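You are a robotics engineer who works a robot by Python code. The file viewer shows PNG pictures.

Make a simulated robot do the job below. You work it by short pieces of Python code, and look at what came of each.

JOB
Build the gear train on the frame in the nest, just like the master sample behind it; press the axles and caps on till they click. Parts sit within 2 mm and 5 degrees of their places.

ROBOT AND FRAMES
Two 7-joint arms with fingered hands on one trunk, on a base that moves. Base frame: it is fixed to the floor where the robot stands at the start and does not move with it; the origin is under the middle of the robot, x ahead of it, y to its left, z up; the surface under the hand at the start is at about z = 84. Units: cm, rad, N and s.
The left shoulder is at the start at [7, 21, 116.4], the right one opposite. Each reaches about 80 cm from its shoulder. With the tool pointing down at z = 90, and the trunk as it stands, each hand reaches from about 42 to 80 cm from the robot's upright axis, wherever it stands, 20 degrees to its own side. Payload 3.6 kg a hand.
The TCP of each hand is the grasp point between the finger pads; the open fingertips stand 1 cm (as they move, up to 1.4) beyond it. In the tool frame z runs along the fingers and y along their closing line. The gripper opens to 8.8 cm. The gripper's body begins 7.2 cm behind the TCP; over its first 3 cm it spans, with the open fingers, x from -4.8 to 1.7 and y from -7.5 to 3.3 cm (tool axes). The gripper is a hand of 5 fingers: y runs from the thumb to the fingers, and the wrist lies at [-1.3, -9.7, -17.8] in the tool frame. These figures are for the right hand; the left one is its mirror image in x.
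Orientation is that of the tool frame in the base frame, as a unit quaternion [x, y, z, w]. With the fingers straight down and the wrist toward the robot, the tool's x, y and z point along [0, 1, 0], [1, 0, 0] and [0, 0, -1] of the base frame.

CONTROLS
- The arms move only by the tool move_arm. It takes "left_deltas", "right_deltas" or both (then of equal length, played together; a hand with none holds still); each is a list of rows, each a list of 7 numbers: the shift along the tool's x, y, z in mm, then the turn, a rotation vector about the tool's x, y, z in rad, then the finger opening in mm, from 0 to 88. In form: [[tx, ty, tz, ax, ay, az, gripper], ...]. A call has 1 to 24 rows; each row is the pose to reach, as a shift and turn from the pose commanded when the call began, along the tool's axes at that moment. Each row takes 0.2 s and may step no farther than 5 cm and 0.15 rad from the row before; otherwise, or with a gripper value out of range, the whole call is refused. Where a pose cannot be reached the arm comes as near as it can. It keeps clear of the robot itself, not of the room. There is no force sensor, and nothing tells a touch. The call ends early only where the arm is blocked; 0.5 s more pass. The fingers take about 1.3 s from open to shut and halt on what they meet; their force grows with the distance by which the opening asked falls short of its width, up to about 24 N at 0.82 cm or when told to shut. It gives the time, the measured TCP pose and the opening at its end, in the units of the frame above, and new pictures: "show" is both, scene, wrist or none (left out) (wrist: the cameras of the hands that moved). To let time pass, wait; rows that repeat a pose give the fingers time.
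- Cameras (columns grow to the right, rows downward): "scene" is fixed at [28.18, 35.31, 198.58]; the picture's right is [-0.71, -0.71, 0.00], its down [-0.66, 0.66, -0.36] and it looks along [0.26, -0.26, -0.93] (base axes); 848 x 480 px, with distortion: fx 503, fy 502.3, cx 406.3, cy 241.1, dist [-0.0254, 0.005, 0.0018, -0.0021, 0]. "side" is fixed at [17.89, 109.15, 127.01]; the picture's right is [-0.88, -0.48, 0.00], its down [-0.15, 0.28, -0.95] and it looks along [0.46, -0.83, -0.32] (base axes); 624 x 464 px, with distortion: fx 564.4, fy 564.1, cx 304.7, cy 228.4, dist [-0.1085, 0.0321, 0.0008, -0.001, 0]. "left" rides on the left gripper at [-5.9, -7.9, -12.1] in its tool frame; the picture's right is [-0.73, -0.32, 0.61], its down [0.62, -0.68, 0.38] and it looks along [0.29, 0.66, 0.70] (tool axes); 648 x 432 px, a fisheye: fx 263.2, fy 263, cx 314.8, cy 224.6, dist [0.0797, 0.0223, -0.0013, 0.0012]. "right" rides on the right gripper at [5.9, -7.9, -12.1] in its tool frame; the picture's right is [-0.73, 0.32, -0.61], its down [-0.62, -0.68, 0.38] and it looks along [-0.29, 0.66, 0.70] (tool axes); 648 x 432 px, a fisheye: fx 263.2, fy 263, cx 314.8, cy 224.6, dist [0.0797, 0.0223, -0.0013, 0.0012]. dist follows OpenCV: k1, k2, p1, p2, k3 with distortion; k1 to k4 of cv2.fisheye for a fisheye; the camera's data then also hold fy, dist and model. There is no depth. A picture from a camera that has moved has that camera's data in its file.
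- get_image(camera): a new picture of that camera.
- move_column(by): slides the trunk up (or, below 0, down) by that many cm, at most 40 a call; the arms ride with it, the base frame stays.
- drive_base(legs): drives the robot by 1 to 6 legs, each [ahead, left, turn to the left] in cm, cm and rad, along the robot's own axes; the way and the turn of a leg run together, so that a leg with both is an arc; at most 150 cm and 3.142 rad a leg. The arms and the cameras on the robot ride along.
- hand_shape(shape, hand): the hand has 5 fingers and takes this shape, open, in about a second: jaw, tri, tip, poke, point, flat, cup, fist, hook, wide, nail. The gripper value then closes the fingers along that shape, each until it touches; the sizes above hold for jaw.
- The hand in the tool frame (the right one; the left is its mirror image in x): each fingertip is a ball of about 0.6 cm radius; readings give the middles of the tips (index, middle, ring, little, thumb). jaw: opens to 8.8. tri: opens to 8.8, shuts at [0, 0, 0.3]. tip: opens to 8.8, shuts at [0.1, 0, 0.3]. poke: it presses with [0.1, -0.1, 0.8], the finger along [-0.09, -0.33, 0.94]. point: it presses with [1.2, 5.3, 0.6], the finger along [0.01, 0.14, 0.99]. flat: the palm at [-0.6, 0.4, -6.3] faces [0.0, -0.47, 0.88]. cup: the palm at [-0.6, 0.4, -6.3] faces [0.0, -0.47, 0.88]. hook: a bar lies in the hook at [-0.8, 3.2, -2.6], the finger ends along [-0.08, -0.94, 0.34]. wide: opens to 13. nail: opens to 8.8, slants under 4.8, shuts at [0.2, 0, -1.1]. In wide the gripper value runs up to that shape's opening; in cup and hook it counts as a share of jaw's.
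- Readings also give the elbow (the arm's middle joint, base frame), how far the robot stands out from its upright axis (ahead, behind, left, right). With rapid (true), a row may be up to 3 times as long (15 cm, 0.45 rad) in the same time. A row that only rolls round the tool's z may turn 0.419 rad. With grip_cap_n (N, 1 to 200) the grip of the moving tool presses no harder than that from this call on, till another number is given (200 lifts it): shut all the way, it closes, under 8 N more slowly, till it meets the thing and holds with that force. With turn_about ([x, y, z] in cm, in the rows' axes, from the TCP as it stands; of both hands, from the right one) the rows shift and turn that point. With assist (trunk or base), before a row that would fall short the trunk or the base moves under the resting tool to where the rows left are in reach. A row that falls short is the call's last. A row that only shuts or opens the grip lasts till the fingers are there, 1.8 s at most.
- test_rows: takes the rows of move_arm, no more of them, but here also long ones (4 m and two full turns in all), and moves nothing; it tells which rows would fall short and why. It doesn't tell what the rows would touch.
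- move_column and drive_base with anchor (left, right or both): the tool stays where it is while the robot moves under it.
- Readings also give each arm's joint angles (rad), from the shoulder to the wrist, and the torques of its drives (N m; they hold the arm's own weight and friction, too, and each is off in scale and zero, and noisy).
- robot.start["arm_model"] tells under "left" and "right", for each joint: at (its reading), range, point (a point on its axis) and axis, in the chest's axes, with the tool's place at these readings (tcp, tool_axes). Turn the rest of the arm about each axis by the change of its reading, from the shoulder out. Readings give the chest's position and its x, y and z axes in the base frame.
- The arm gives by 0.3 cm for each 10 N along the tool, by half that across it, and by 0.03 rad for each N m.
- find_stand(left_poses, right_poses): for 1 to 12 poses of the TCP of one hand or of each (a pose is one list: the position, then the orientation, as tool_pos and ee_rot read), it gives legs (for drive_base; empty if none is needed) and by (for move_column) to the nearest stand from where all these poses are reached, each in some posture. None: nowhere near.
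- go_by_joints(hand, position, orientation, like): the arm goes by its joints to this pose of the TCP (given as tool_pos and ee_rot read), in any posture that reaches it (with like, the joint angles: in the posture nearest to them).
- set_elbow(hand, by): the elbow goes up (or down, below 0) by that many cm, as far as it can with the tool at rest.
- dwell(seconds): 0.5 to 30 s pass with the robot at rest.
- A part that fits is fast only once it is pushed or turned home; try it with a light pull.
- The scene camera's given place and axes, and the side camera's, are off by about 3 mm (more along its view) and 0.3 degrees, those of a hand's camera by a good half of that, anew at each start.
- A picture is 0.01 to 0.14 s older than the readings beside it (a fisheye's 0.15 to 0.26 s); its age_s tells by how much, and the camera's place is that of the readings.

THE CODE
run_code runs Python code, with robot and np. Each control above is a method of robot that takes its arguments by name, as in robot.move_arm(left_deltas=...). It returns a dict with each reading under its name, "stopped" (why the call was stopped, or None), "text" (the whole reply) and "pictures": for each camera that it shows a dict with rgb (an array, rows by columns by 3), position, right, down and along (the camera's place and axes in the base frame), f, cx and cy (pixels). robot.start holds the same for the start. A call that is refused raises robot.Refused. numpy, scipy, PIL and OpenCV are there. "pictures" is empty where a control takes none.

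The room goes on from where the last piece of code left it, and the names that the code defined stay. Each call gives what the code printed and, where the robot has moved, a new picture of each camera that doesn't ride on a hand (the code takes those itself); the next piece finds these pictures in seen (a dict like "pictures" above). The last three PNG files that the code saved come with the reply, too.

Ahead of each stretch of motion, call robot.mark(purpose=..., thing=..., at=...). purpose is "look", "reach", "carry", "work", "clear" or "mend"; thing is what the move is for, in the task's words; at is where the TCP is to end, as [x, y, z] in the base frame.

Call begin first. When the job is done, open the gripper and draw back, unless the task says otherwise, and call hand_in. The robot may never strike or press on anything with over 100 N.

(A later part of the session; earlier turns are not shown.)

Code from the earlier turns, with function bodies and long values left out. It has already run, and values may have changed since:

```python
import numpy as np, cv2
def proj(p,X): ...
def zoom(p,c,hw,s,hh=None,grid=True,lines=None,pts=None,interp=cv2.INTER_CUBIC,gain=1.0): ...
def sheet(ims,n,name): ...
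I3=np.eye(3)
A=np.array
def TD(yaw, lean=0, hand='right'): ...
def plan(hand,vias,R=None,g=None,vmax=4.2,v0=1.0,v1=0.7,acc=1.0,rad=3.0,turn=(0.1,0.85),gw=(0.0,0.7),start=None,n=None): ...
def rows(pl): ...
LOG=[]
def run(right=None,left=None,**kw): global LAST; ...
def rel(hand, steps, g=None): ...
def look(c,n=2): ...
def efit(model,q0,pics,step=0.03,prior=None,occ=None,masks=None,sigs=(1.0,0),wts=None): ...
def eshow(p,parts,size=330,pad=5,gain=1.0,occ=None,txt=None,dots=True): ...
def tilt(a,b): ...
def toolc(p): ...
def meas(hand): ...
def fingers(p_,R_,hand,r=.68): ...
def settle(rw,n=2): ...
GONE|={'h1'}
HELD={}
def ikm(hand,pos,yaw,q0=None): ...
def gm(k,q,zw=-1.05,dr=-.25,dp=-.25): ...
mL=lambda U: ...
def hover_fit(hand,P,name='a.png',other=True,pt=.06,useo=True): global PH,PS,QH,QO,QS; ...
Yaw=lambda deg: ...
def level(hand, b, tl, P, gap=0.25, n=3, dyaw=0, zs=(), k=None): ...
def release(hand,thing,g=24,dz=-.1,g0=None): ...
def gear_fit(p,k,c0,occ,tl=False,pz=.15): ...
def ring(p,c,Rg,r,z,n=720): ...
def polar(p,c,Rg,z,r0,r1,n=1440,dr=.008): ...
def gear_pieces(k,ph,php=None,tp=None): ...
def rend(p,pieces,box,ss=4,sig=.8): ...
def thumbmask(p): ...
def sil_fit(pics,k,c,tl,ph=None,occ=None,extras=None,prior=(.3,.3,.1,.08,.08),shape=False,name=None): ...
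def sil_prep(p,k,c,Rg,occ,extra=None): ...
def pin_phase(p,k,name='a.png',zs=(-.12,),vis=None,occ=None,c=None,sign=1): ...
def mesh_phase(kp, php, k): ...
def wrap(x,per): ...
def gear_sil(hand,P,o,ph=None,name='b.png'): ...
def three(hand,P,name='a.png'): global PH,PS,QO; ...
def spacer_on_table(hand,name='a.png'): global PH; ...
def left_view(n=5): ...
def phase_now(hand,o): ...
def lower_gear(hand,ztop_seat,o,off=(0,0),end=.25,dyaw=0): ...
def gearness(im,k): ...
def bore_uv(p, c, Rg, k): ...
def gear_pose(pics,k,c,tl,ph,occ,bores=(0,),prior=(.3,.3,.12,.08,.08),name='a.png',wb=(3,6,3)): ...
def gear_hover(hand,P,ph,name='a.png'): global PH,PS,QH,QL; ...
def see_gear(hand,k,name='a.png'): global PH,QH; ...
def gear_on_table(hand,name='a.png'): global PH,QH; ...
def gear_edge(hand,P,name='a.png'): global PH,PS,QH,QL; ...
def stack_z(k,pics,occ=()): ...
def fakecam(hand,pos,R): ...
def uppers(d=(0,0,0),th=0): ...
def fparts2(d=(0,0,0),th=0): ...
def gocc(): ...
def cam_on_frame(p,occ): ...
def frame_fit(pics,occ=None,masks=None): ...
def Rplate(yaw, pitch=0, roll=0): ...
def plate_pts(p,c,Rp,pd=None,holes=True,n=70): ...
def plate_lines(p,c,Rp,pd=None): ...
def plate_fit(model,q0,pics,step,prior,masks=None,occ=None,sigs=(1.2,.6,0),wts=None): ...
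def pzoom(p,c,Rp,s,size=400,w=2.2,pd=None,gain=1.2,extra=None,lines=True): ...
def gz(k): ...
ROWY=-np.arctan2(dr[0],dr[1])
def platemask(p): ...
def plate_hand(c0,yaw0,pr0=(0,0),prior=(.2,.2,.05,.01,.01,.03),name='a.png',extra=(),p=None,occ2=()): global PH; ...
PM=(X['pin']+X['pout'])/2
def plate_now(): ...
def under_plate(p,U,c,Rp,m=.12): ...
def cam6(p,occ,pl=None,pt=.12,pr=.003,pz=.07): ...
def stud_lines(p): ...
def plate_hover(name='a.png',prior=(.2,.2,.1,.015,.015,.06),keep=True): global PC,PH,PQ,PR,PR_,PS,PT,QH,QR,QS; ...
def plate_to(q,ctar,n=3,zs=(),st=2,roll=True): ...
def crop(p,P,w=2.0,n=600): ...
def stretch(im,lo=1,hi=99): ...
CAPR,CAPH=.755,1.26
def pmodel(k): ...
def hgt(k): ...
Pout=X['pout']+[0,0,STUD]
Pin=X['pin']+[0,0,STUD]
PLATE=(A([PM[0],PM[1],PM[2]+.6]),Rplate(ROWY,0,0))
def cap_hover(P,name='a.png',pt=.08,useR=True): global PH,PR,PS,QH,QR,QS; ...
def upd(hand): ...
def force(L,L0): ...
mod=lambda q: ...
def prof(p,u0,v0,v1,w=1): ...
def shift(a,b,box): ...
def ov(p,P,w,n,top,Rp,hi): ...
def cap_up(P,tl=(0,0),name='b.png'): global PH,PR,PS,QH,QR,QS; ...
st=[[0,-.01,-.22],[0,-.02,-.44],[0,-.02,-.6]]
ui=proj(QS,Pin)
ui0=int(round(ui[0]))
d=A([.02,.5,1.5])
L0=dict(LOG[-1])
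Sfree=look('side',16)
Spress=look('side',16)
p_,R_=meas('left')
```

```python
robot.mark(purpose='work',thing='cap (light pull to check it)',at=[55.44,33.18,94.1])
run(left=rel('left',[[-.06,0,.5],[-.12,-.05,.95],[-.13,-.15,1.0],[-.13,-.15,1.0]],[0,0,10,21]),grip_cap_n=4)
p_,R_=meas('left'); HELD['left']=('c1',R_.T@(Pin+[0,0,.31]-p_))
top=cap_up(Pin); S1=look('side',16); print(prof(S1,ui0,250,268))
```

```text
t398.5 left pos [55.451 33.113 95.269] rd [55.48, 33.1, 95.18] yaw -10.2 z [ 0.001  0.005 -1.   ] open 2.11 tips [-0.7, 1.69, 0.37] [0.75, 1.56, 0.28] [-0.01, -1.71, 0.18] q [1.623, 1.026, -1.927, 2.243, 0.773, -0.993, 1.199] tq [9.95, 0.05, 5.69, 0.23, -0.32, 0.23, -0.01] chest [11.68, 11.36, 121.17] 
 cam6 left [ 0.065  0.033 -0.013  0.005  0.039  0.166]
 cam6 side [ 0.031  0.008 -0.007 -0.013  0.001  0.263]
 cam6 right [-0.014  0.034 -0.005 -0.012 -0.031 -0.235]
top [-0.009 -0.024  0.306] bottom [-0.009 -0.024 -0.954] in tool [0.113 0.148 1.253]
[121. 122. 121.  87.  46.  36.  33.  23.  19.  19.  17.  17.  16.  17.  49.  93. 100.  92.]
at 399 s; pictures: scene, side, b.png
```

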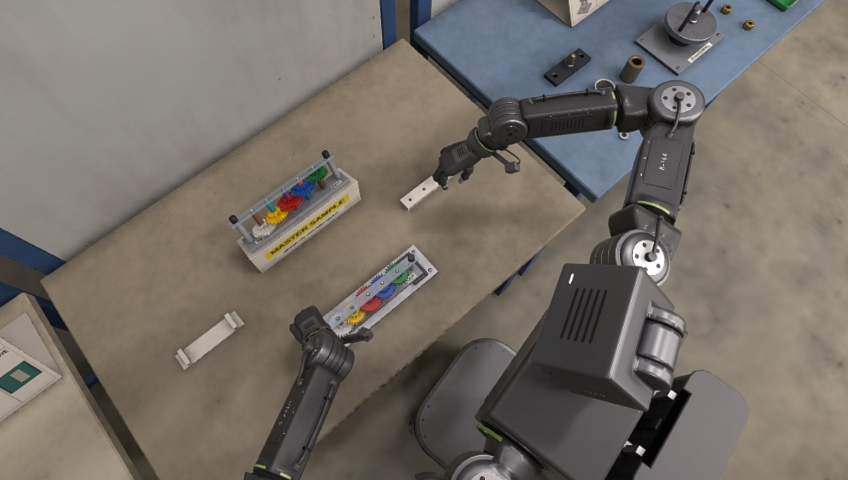

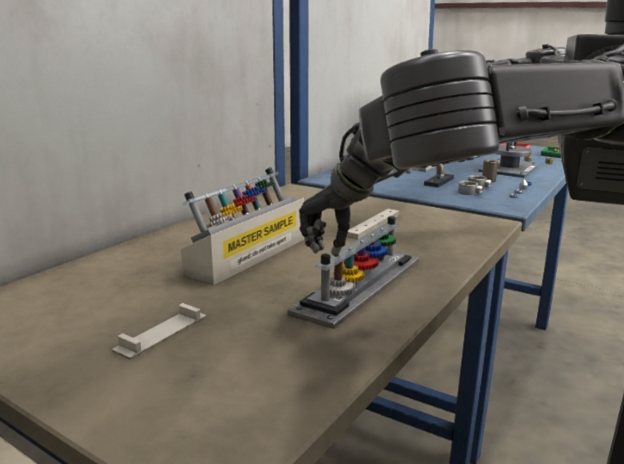

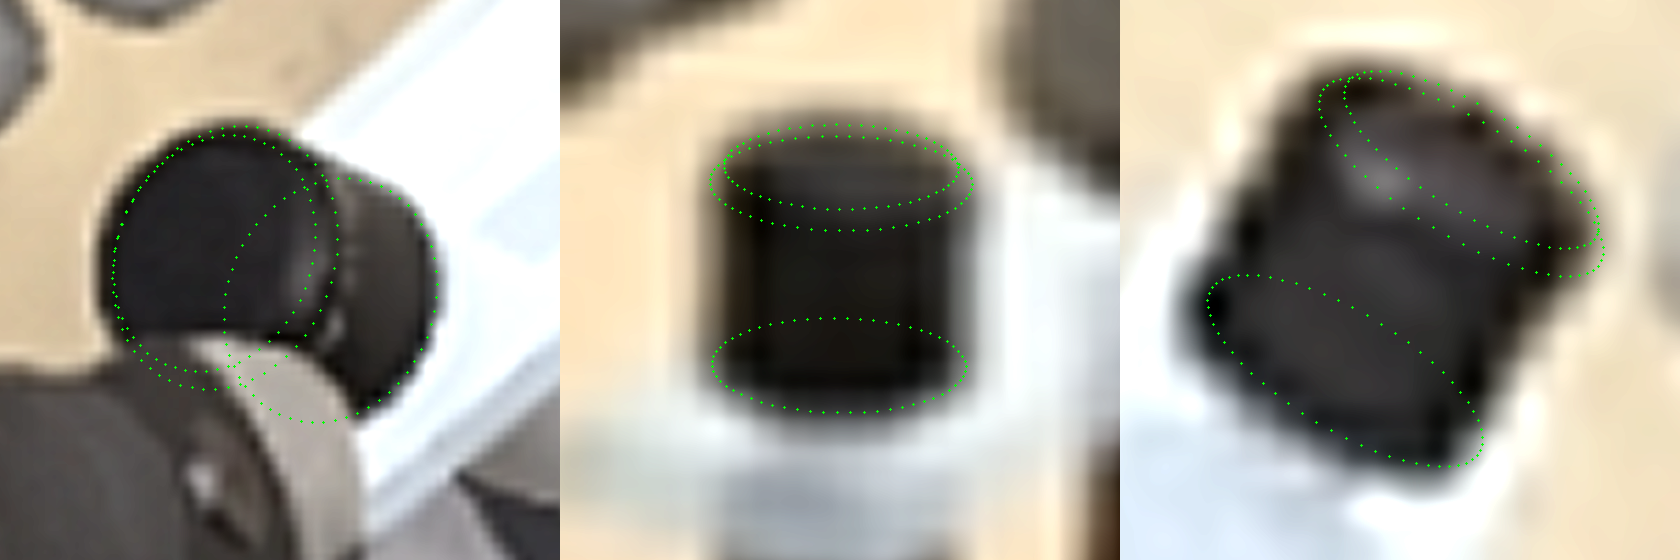

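```python
d=A([.03,.07,-1.25])
run(left=rel('left',[d*[.6,.6,.3],d*[1,1,.75],d,d,d],[21,21,20,16,0]),grip_cap_n=4)
L0=dict(LOG[-1]); Sa=look('side',12); print(prof(Sa,ui0,250,268))
run(left=settle(rel('left',[[0,0,.16],[0,0,.3]]),1))
print(force(LOG[-1],L0)); Sb=look('side',12); print(prof(Sb,ui0,250,268))
print('white gear',shift(Sa,Sb,(330,282,354,298)),'cap rim',shift(Sa,Sb,(321,260,329,268)),'plate edge',shift(Sa,Sb,(318,266,332,273)),'nest',shift(Sa,Sb,(290,305,336,326)))
sheet([zoom(x,ui+[0,22],24,11,36,grid=False,gain=1.4) for x in (Sa,Sb)],2,'b.png')
```

```text
t400.8 left pos [55.494 33.176 94.093] rd [55.52, 33.21, 94.05] yaw -10.2 z [-0.002  0.004 -1.   ] open 1.15 tips [-0.69, 0.96, 0.29] [0.69, 1.1, 0.31] [-0.03, -1.25, 0.27] q [1.59, 1.021, -1.932, 2.229, 0.733, -0.979, 1.213] tq [9.66, 0.22, 5.55, 0.53, -0.36, 0.22, 0.02] chest [11.69, 11.36, 121.17] 
[96. 88. 84. 62. 41. 37. 32. 20. 14. 15. 14. 14. 14. 15. 47. 93. 99. 91.]
t401.7 left pos [55.548 33.23  94.232] rd [55.57, 33.15, 94.32] yaw -10.2 z [-0.002  0.004 -1.   ] open 0.86 tips [-0.75, 1.01, 0.44] [0.64, 1.08, 0.35] [-0.02, -1.23, 0.24] q [1.593, 1.023, -1.93, 2.229, 0.74, -0.979, 1.208] tq [11.31, 0.81, 6.51, 0.15, -0.58, 0.13, 0.0] chest [11.71, 11.35, 121.17] 
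[ 0.211 -1.396 -3.508]
[ 93.  84.  73.  53.  39.  38.  32.  20.  15.  15.  15.  16.  15.  16.  48.  94. 101.  92.]
white gear [-0.217 -0.032] cap rim [-0.063  0.006] plate edge [-0.107  0.017] nest [ 0.002 -0.003]
at 402 s; pictures: scene, side, b.png
```

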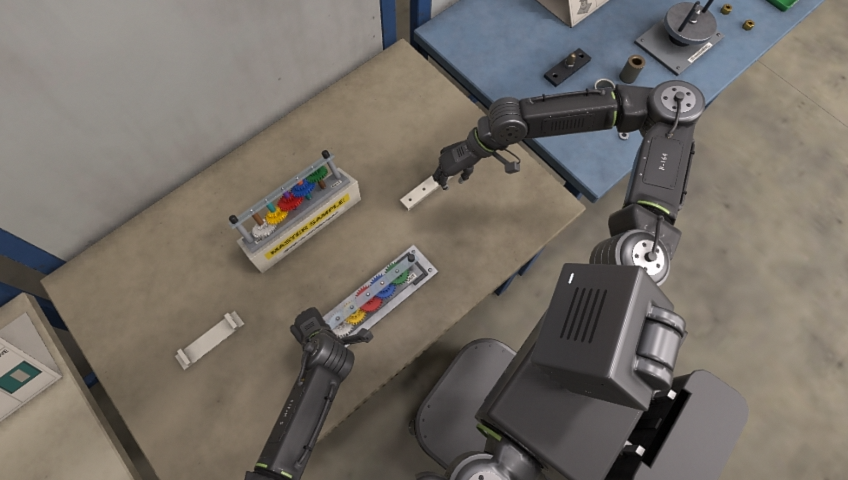

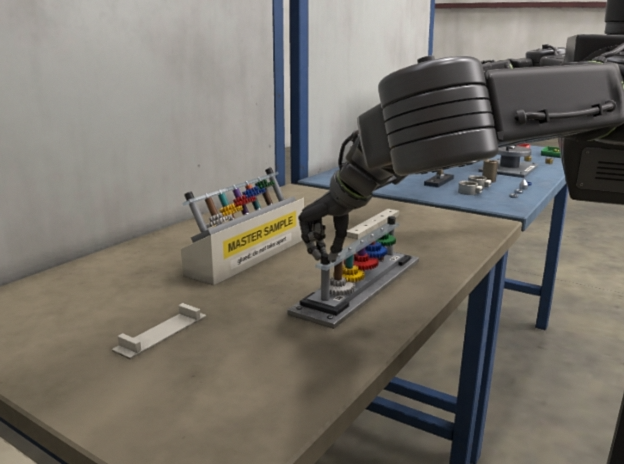

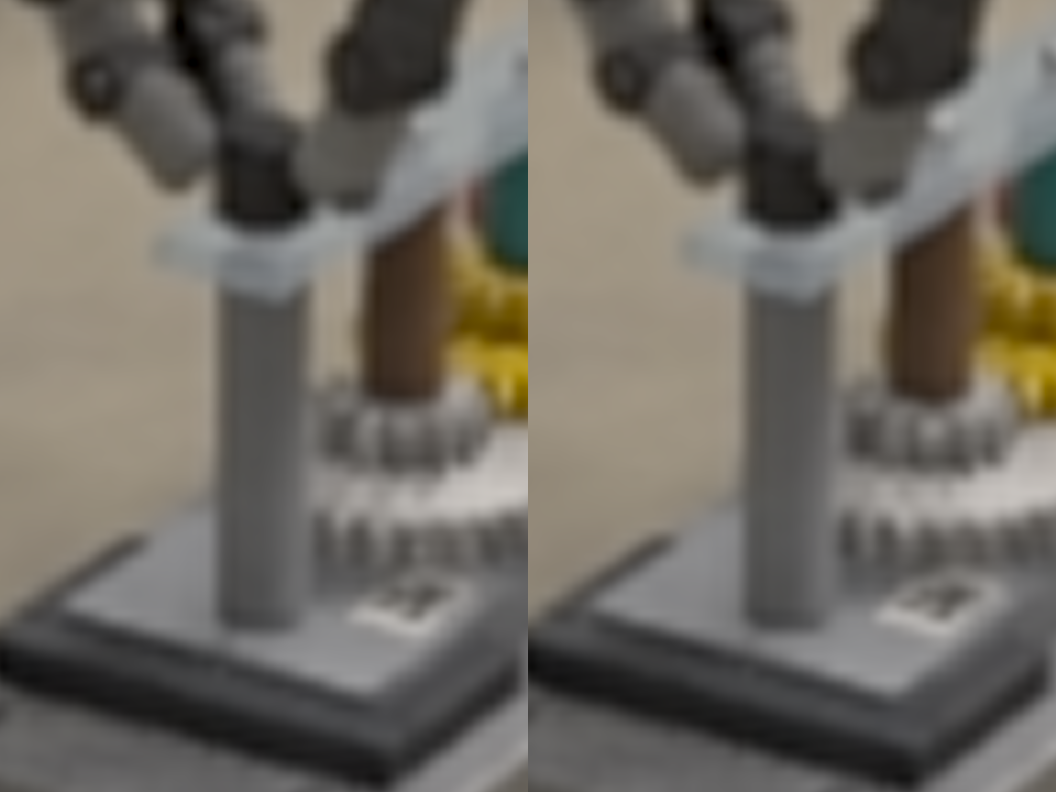

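```python
robot.mark(purpose='clear',thing='cap',at=[48.0,37.0,103.0])
run(left=rel('left',[[0,0,-.2],[0,0,-.2]],[0,24]))
HELD.pop('left',None); GONE.add('c1')
Rpre=look('right',8)
pL=meas('left')[0]; pR=meas('right')[0]
plL=plan('left',[A([pL[0],pL[1],99.5]),A([48,37,103.])],TD(-10),70,rad=[3.5],gw=(.3,.95),v0=.8,v1=.6,acc=.7,n=9)
plR=plan('right',[A([51,-12,104.])],TD(45),70,gw=(.1,.9),v0=.6,v1=.6,acc=.6,n=9)
rl,rr=rows(plL),rows(plR)
t_=robot.test_rows(left_deltas=rl,right_deltas=rr)['text']; print(t_)
if t_.startswith('every'): run(left=rl,right=rr,grip_cap_n=200)
PH=look('left',6); PR=look('right',6); PS=look('side',8); PC=look('scene',8)
sheet([np.clip(PH['rgb'],0,255).astype(np.uint8),np.clip(PR['rgb'],0,255).astype(np.uint8)],2,'a.png')
sheet([zoom(PS,(355,262),75,5.5,65,grid=False,gain=1.3),zoom(PS,(240,215),75,5.5,65,grid=False,gain=1.3)],2,'b.png')
sheet([zoom(PC,(370,303),75,5.5,65,grid=False,gain=1.2),zoom(PC,(290,205),75,5.5,65,grid=False,gain=1.2)],2,'c.png')
```

```text
t403.4 left pos [55.587 33.279 94.055] rd [55.64, 33.24, 94.03] yaw -10.1 z [-0.001  0.005 -1.   ] open 2.14 tips [-0.79, 1.78, 0.34] [0.66, 1.85, 0.43] [-0.02, -1.9, 0.27] q [1.59, 1.023, -1.93, 2.225, 0.737, -0.977, 1.208] tq [9.96, -0.3, 5.69, 0.38, -0.31, 0.21, -0.01] chest [11.69, 11.36, 121.17] 
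left hand would fall short: row 9 (row 9: joint 4 at its end (1 is at the shoulder); short by 0.6 cm and 0.0 rad; the last pose is in reach with the trunk moved by -5.0 cm; with assist the robot looks for a place from which the rows are in reach)
left fingertips at the last pose, as now bent (base frame): [[49.6, 35.9, 102.6], [49.8, 37.4, 102.6], [47.7, 39.1, 107.7], [47.8, 40.2, 108.3], [46.1, 37.3, 102.7]]
right fingertips at the last pose, as now bent (base frame): [[51.6, -10.3, 103.5], [52.6, -11.3, 103.6], [52.0, -13.8, 108.6], [52.5, -14.6, 109.1], [49.6, -13.3, 103.6]]
at 403 s; pictures: scene, side, a.png, b.png, c.png
```

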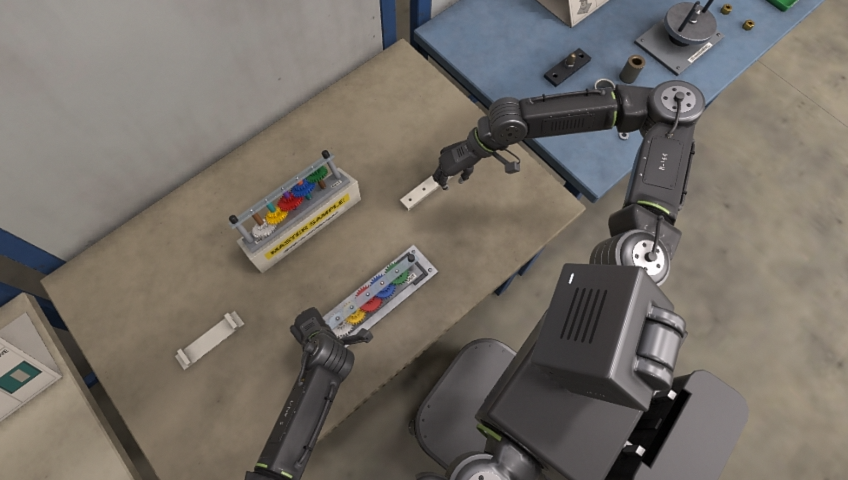

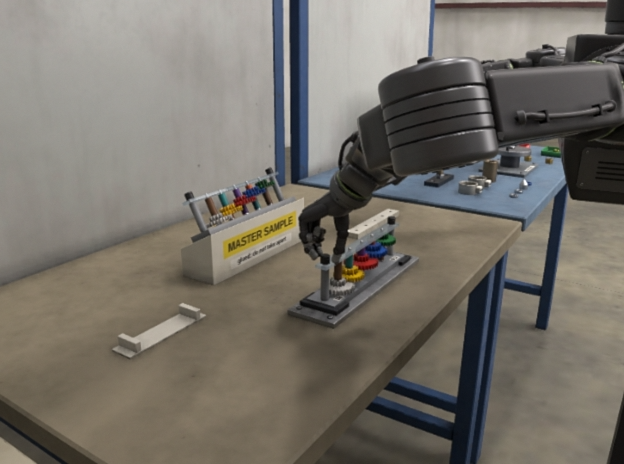

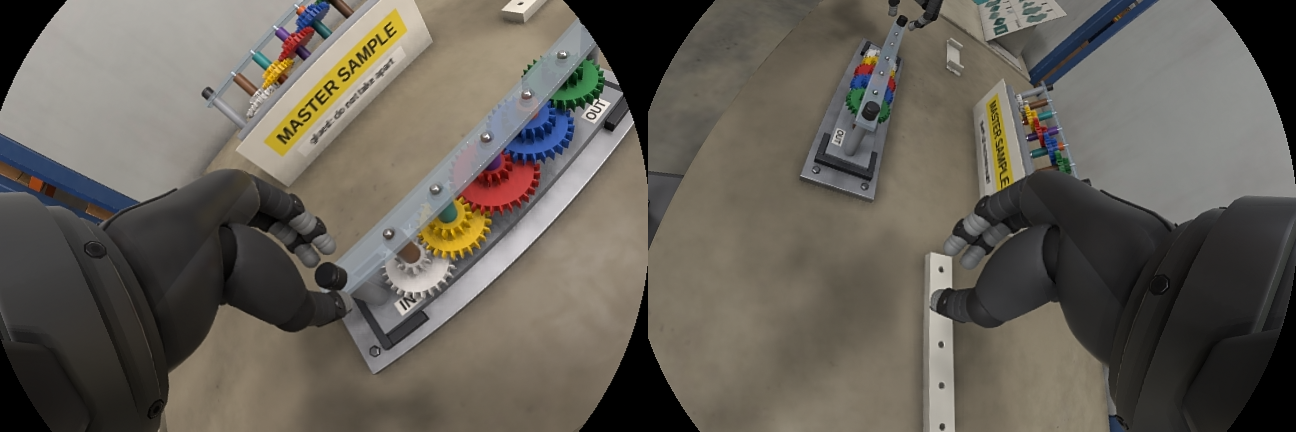

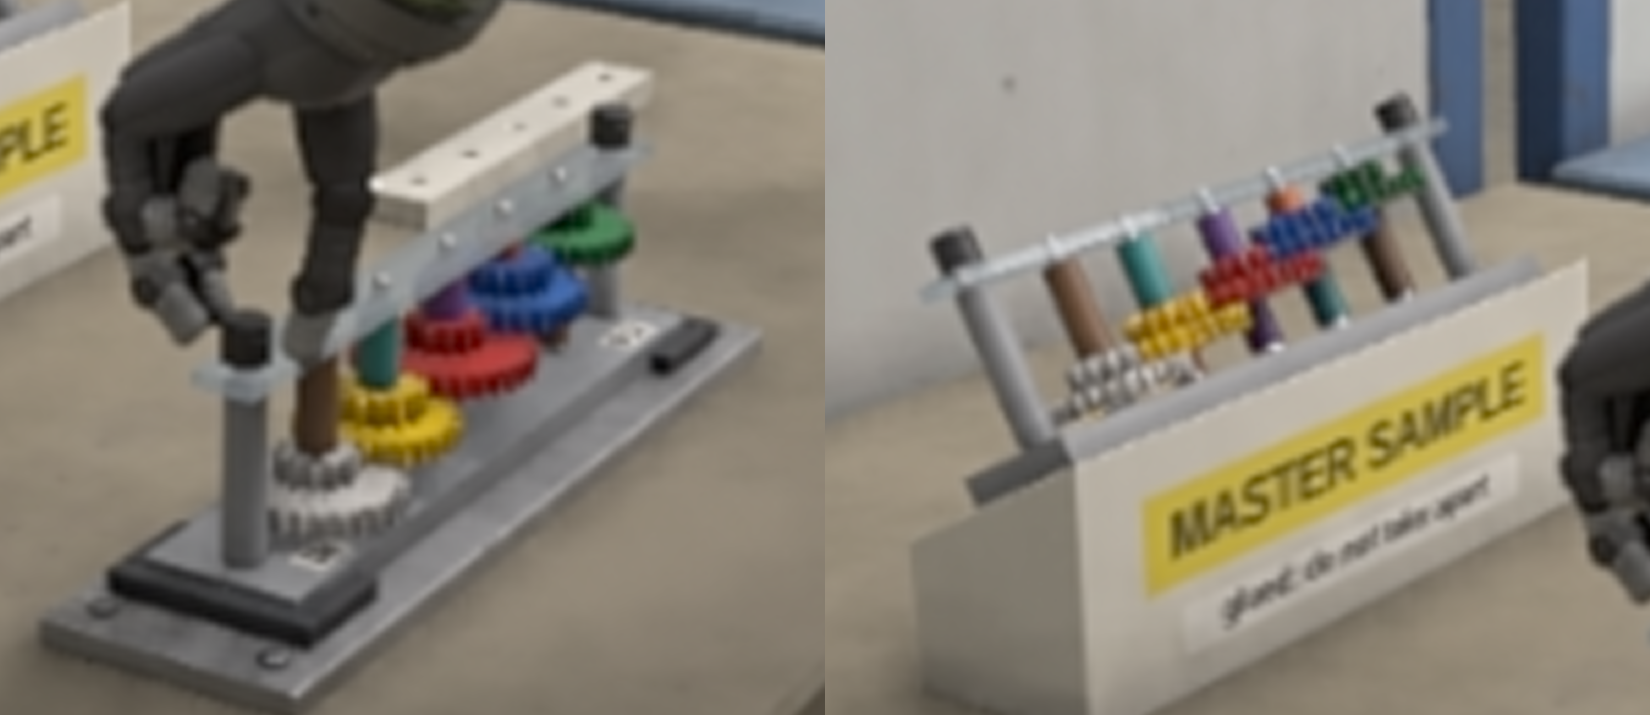

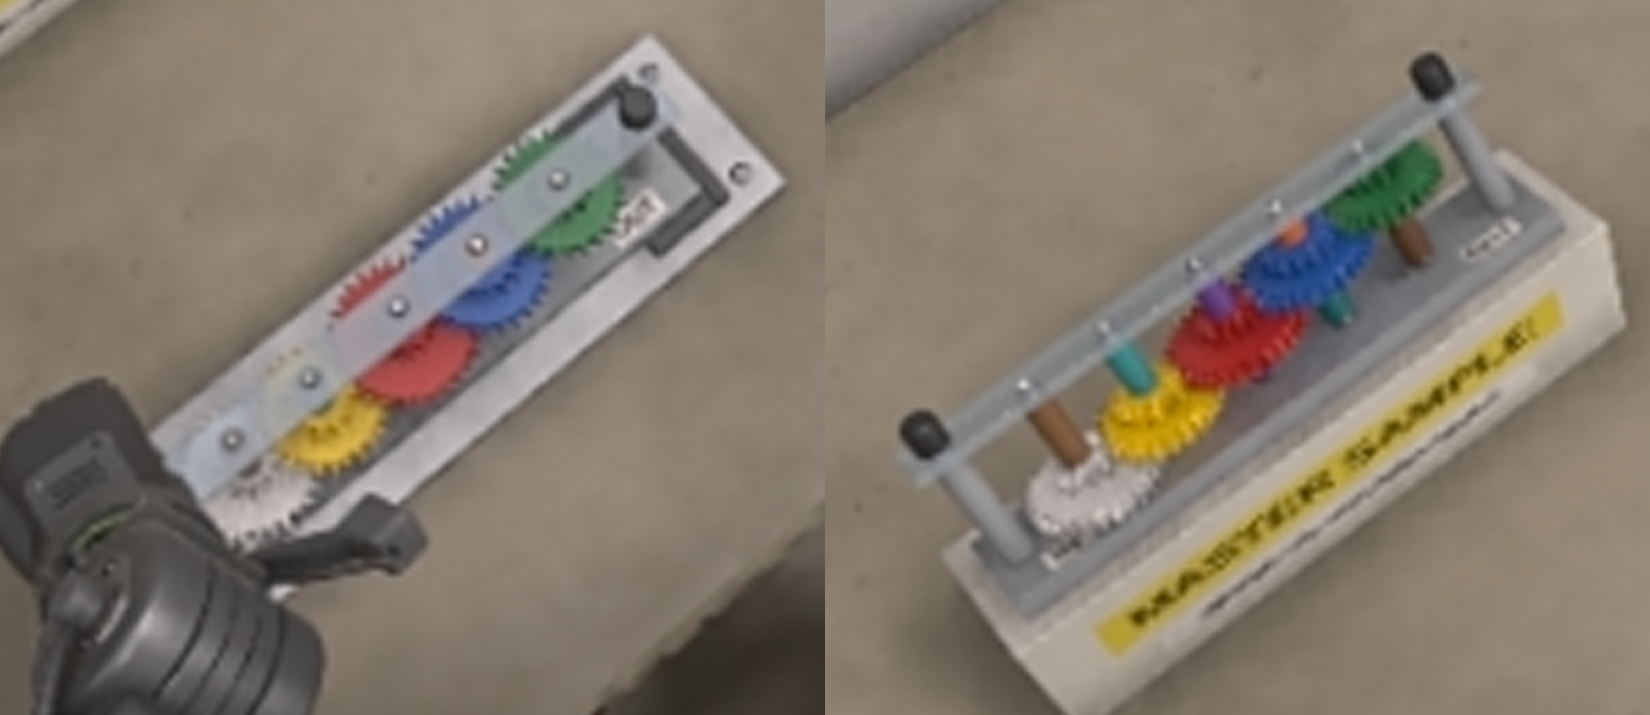

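```python
robot.mark(purpose='clear',thing='gear train',at=[53.0,45.0,103.0])
plL=plan('left',[A([pL[0],pL[1],100.]),A([53,45,103.])],TD(-15),70,rad=[3.5],gw=(.3,.95),v0=.8,v1=.6,acc=.7,n=9)
plR=plan('right',[A([53,-14,104.])],TD(50),70,gw=(.1,.9),v0=.6,v1=.6,acc=.6,n=9)
rl,rr=rows(plL),rows(plR)
t_=robot.test_rows(left_deltas=rl,right_deltas=rr)['text']; print(t_)
if t_.startswith('every'): run(left=rl,right=rr,grip_cap_n=200)
PH=look('left',6); PR=look('right',6); PS=look('side',8); PC=look('scene',8)
sheet([np.clip(PH['rgb'],0,255).astype(np.uint8),np.clip(PR['rgb'],0,255).astype(np.uint8)],2,'a.png')
sheet([zoom(PS,(355,262),75,5.5,65,grid=False,gain=1.3),zoom(PC,(370,303),75,5.5,65,grid=False,gain=1.2)],2,'b.png')
```

```text
every row is in reach
left fingertips at the last pose, as now bent (base frame): [[54.4, 43.7, 102.6], [54.8, 45.2, 102.6], [52.8, 47.1, 107.7], [53.0, 48.2, 108.3], [51.1, 45.5, 102.7]]
right fingertips at the last pose, as now bent (base frame): [[53.4, -12.2, 103.5], [54.5, -13.1, 103.6], [54.2, -15.7, 108.6], [54.8, -16.4, 109.1], [51.7, -15.4, 103.6]]
t405.8 right pos [ 52.992 -14.029 103.947] rd [53.01, -14.13, 103.95] yaw 50.2 z [-0.006  0.001 -1.   ] open 7.09 tips [0.73, 4.16, 0.22] [-0.66, 4.12, 0.33] [0.0, -4.2, 0.32] q [1.922, 1.693, -1.871, 2.292, 1.682, -0.998, -0.182] tq [4.35, -2.28, 5.06, -0.69, 0.32, 0.6, 0.43] chest [11.45, 11.3, 121.1] 
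t405.8 left pos [ 52.923  45.112 103.065] rd [52.9, 45.08, 103.06] yaw -14.8 z [ 0.002  0.002 -1.   ] open 7.27 tips [-0.81, 4.1, 0.35] [0.63, 4.09, 0.42] [0.0, -4.19, 0.28] q [1.827, 1.454, -1.848, 2.217, 1.297, -0.942, 0.48] tq [7.03, -2.69, 5.96, -0.27, -0.19, 0.41, 0.03] chest [11.45, 11.3, 121.1]
at 406 s; pictures: scene, side, a.png, b.png
```

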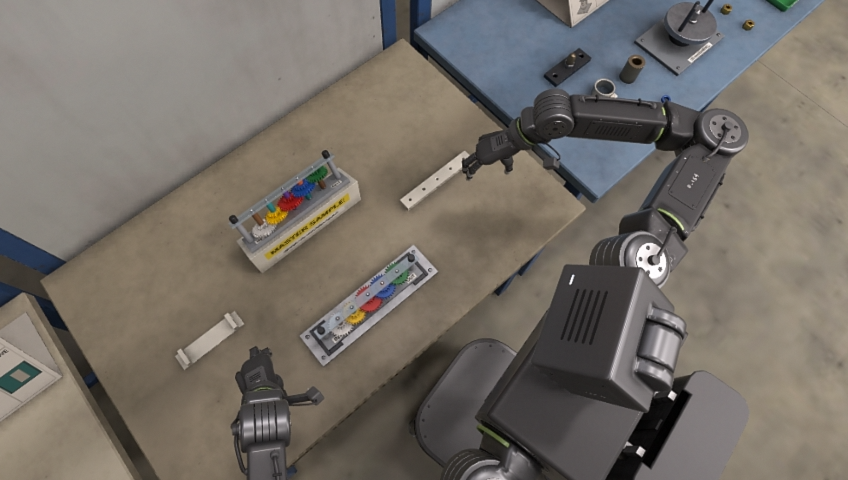

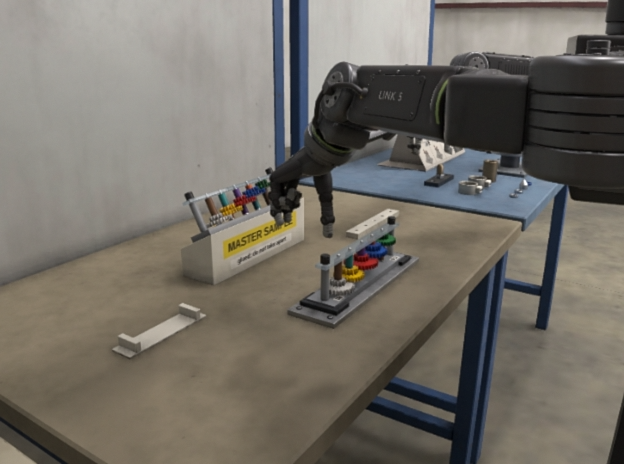

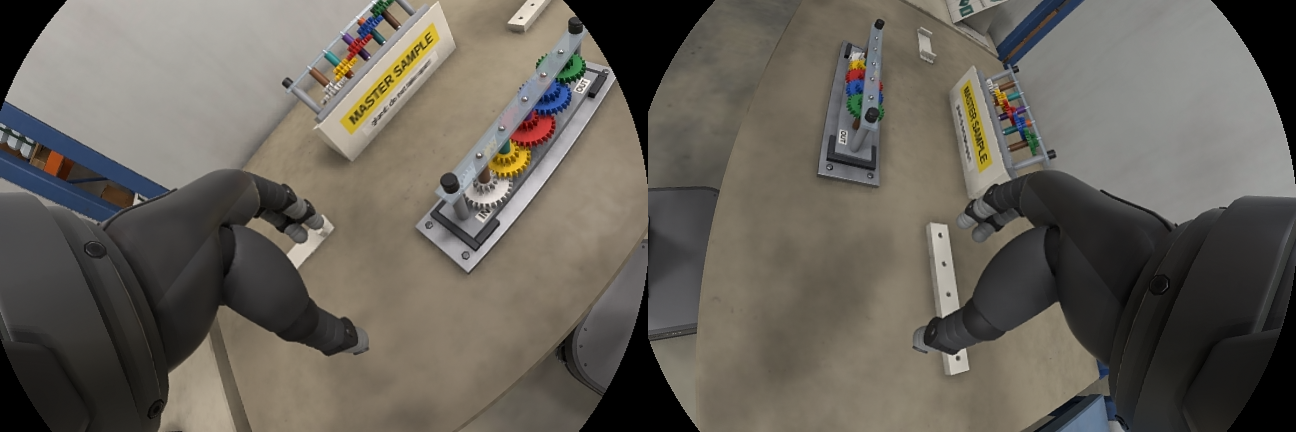

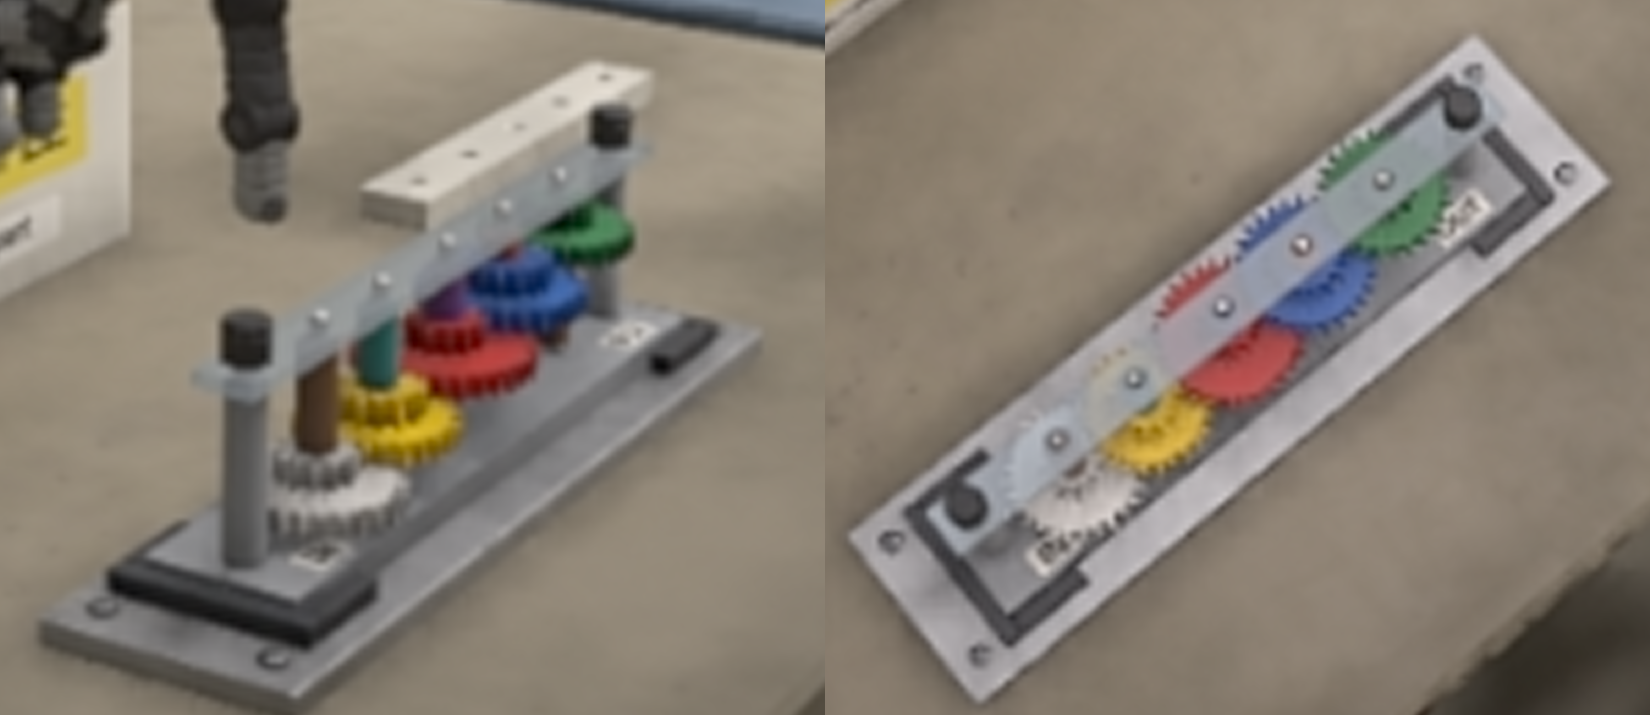

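```python
capsocc=[(P+[0,0,.35],I3,[(CAPR+.1,-CAPH-.1,.1,0)]) for P in (Pin,Pout)]
pl_,Rl_=toolc(PH); occ=fingers(pl_,Rl_,'left')+capsocc
QH=cam6(PH,occ,PLATE); QS=cam6(PS,occ,PLATE,pt=.06,pr=.002,pz=.03); QR=cam6(PR,occ,PLATE,pt=.15)
ims=[]
for nm,P in (('IN',Pin),('OUT',Pout)):
    m=lambda q:[(P+[0,0,.31]+q[:3],tilt(q[3],q[4]),pmodel('c1'))]
    q=efit(m,np.zeros(5),[QH,QS,QR],step=[.04,.04,.03,.02,.02],prior=[.2,.2,.2,.08,.08],sigs=(1.0,.5,0))
    print(nm,'cap bottom',P+[0,0,.31]+q[:3]+tilt(q[3],q[4])@A([0,0,-CAPH]),'tilt deg',np.degrees(q[3:]))
    ims+=[eshow(x,m(q),400,pad=8,gain=1.5) for x in (QH,QS,QR)]
qp=plate_fit(mod,np.r_[PLATE[0],ROWY,0,0],[QH,QS,QR],[.03,.03,.02,.002,.002,.01],(.06,.06,.1,.006,.01,.04),masks=[platemask(x) for x in (QH,QS,QR)],occ=occ); print('plate',qp,PM,ROWY)
sheet(ims,3,'a.png')
sheet([zoom(PH,(520,140),110,4,125,grid=False,gain=1.2)],1,'b.png')
```

```text
cam6 left [ 0.191  0.137 -0.078 -0.147  0.048  0.101]
 cam6 side [ 0.072  0.032 -0.007  0.012 -0.006  0.083]
 cam6 right [-0.016  0.064 -0.02  -0.162 -0.085 -0.434]
IN cap bottom [55.527 33.234 92.808] tilt deg [0.928 1.565]
OUT cap bottom [53.519  8.465 92.768] tilt deg [0.794 1.311]
plate [54.511 20.876 92.713 -0.08   0.005 -0.05 ] [54.558 20.817 92.203] -0.08093743280354415
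at 406 s; pictures: a.png, b.png
```

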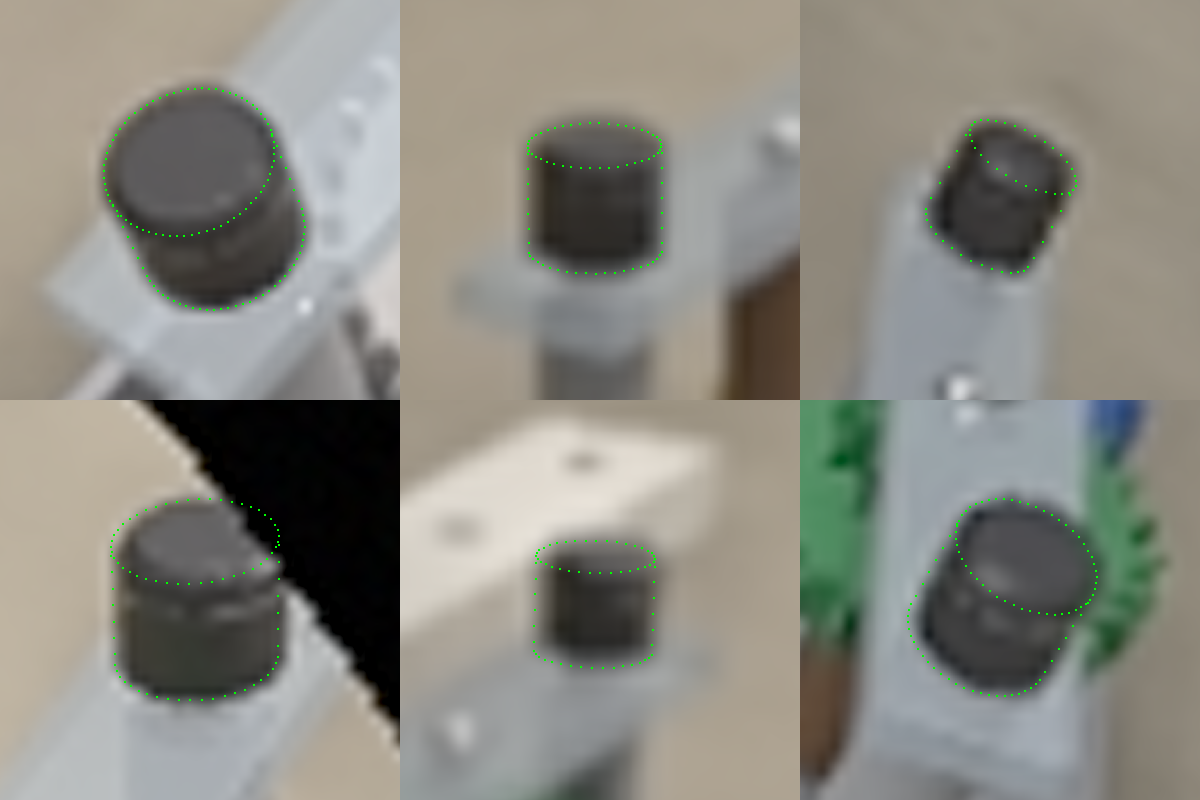

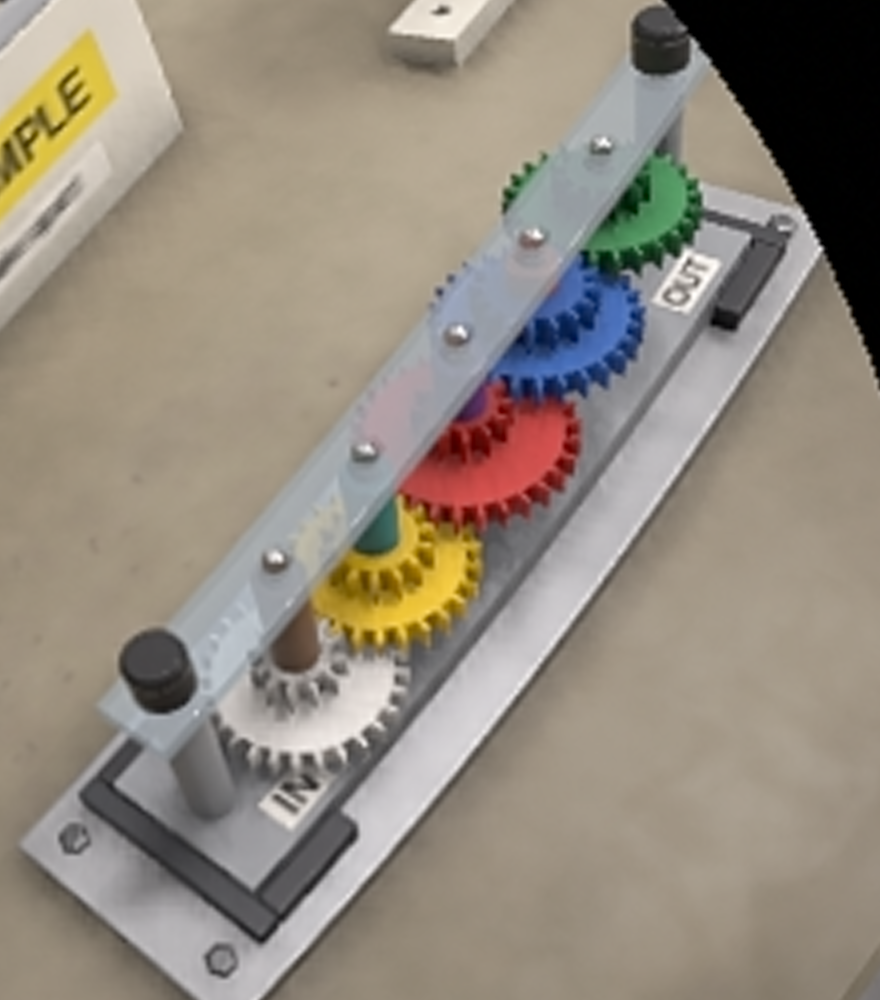

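Request:
hand_in()

```text
Handed in.
```

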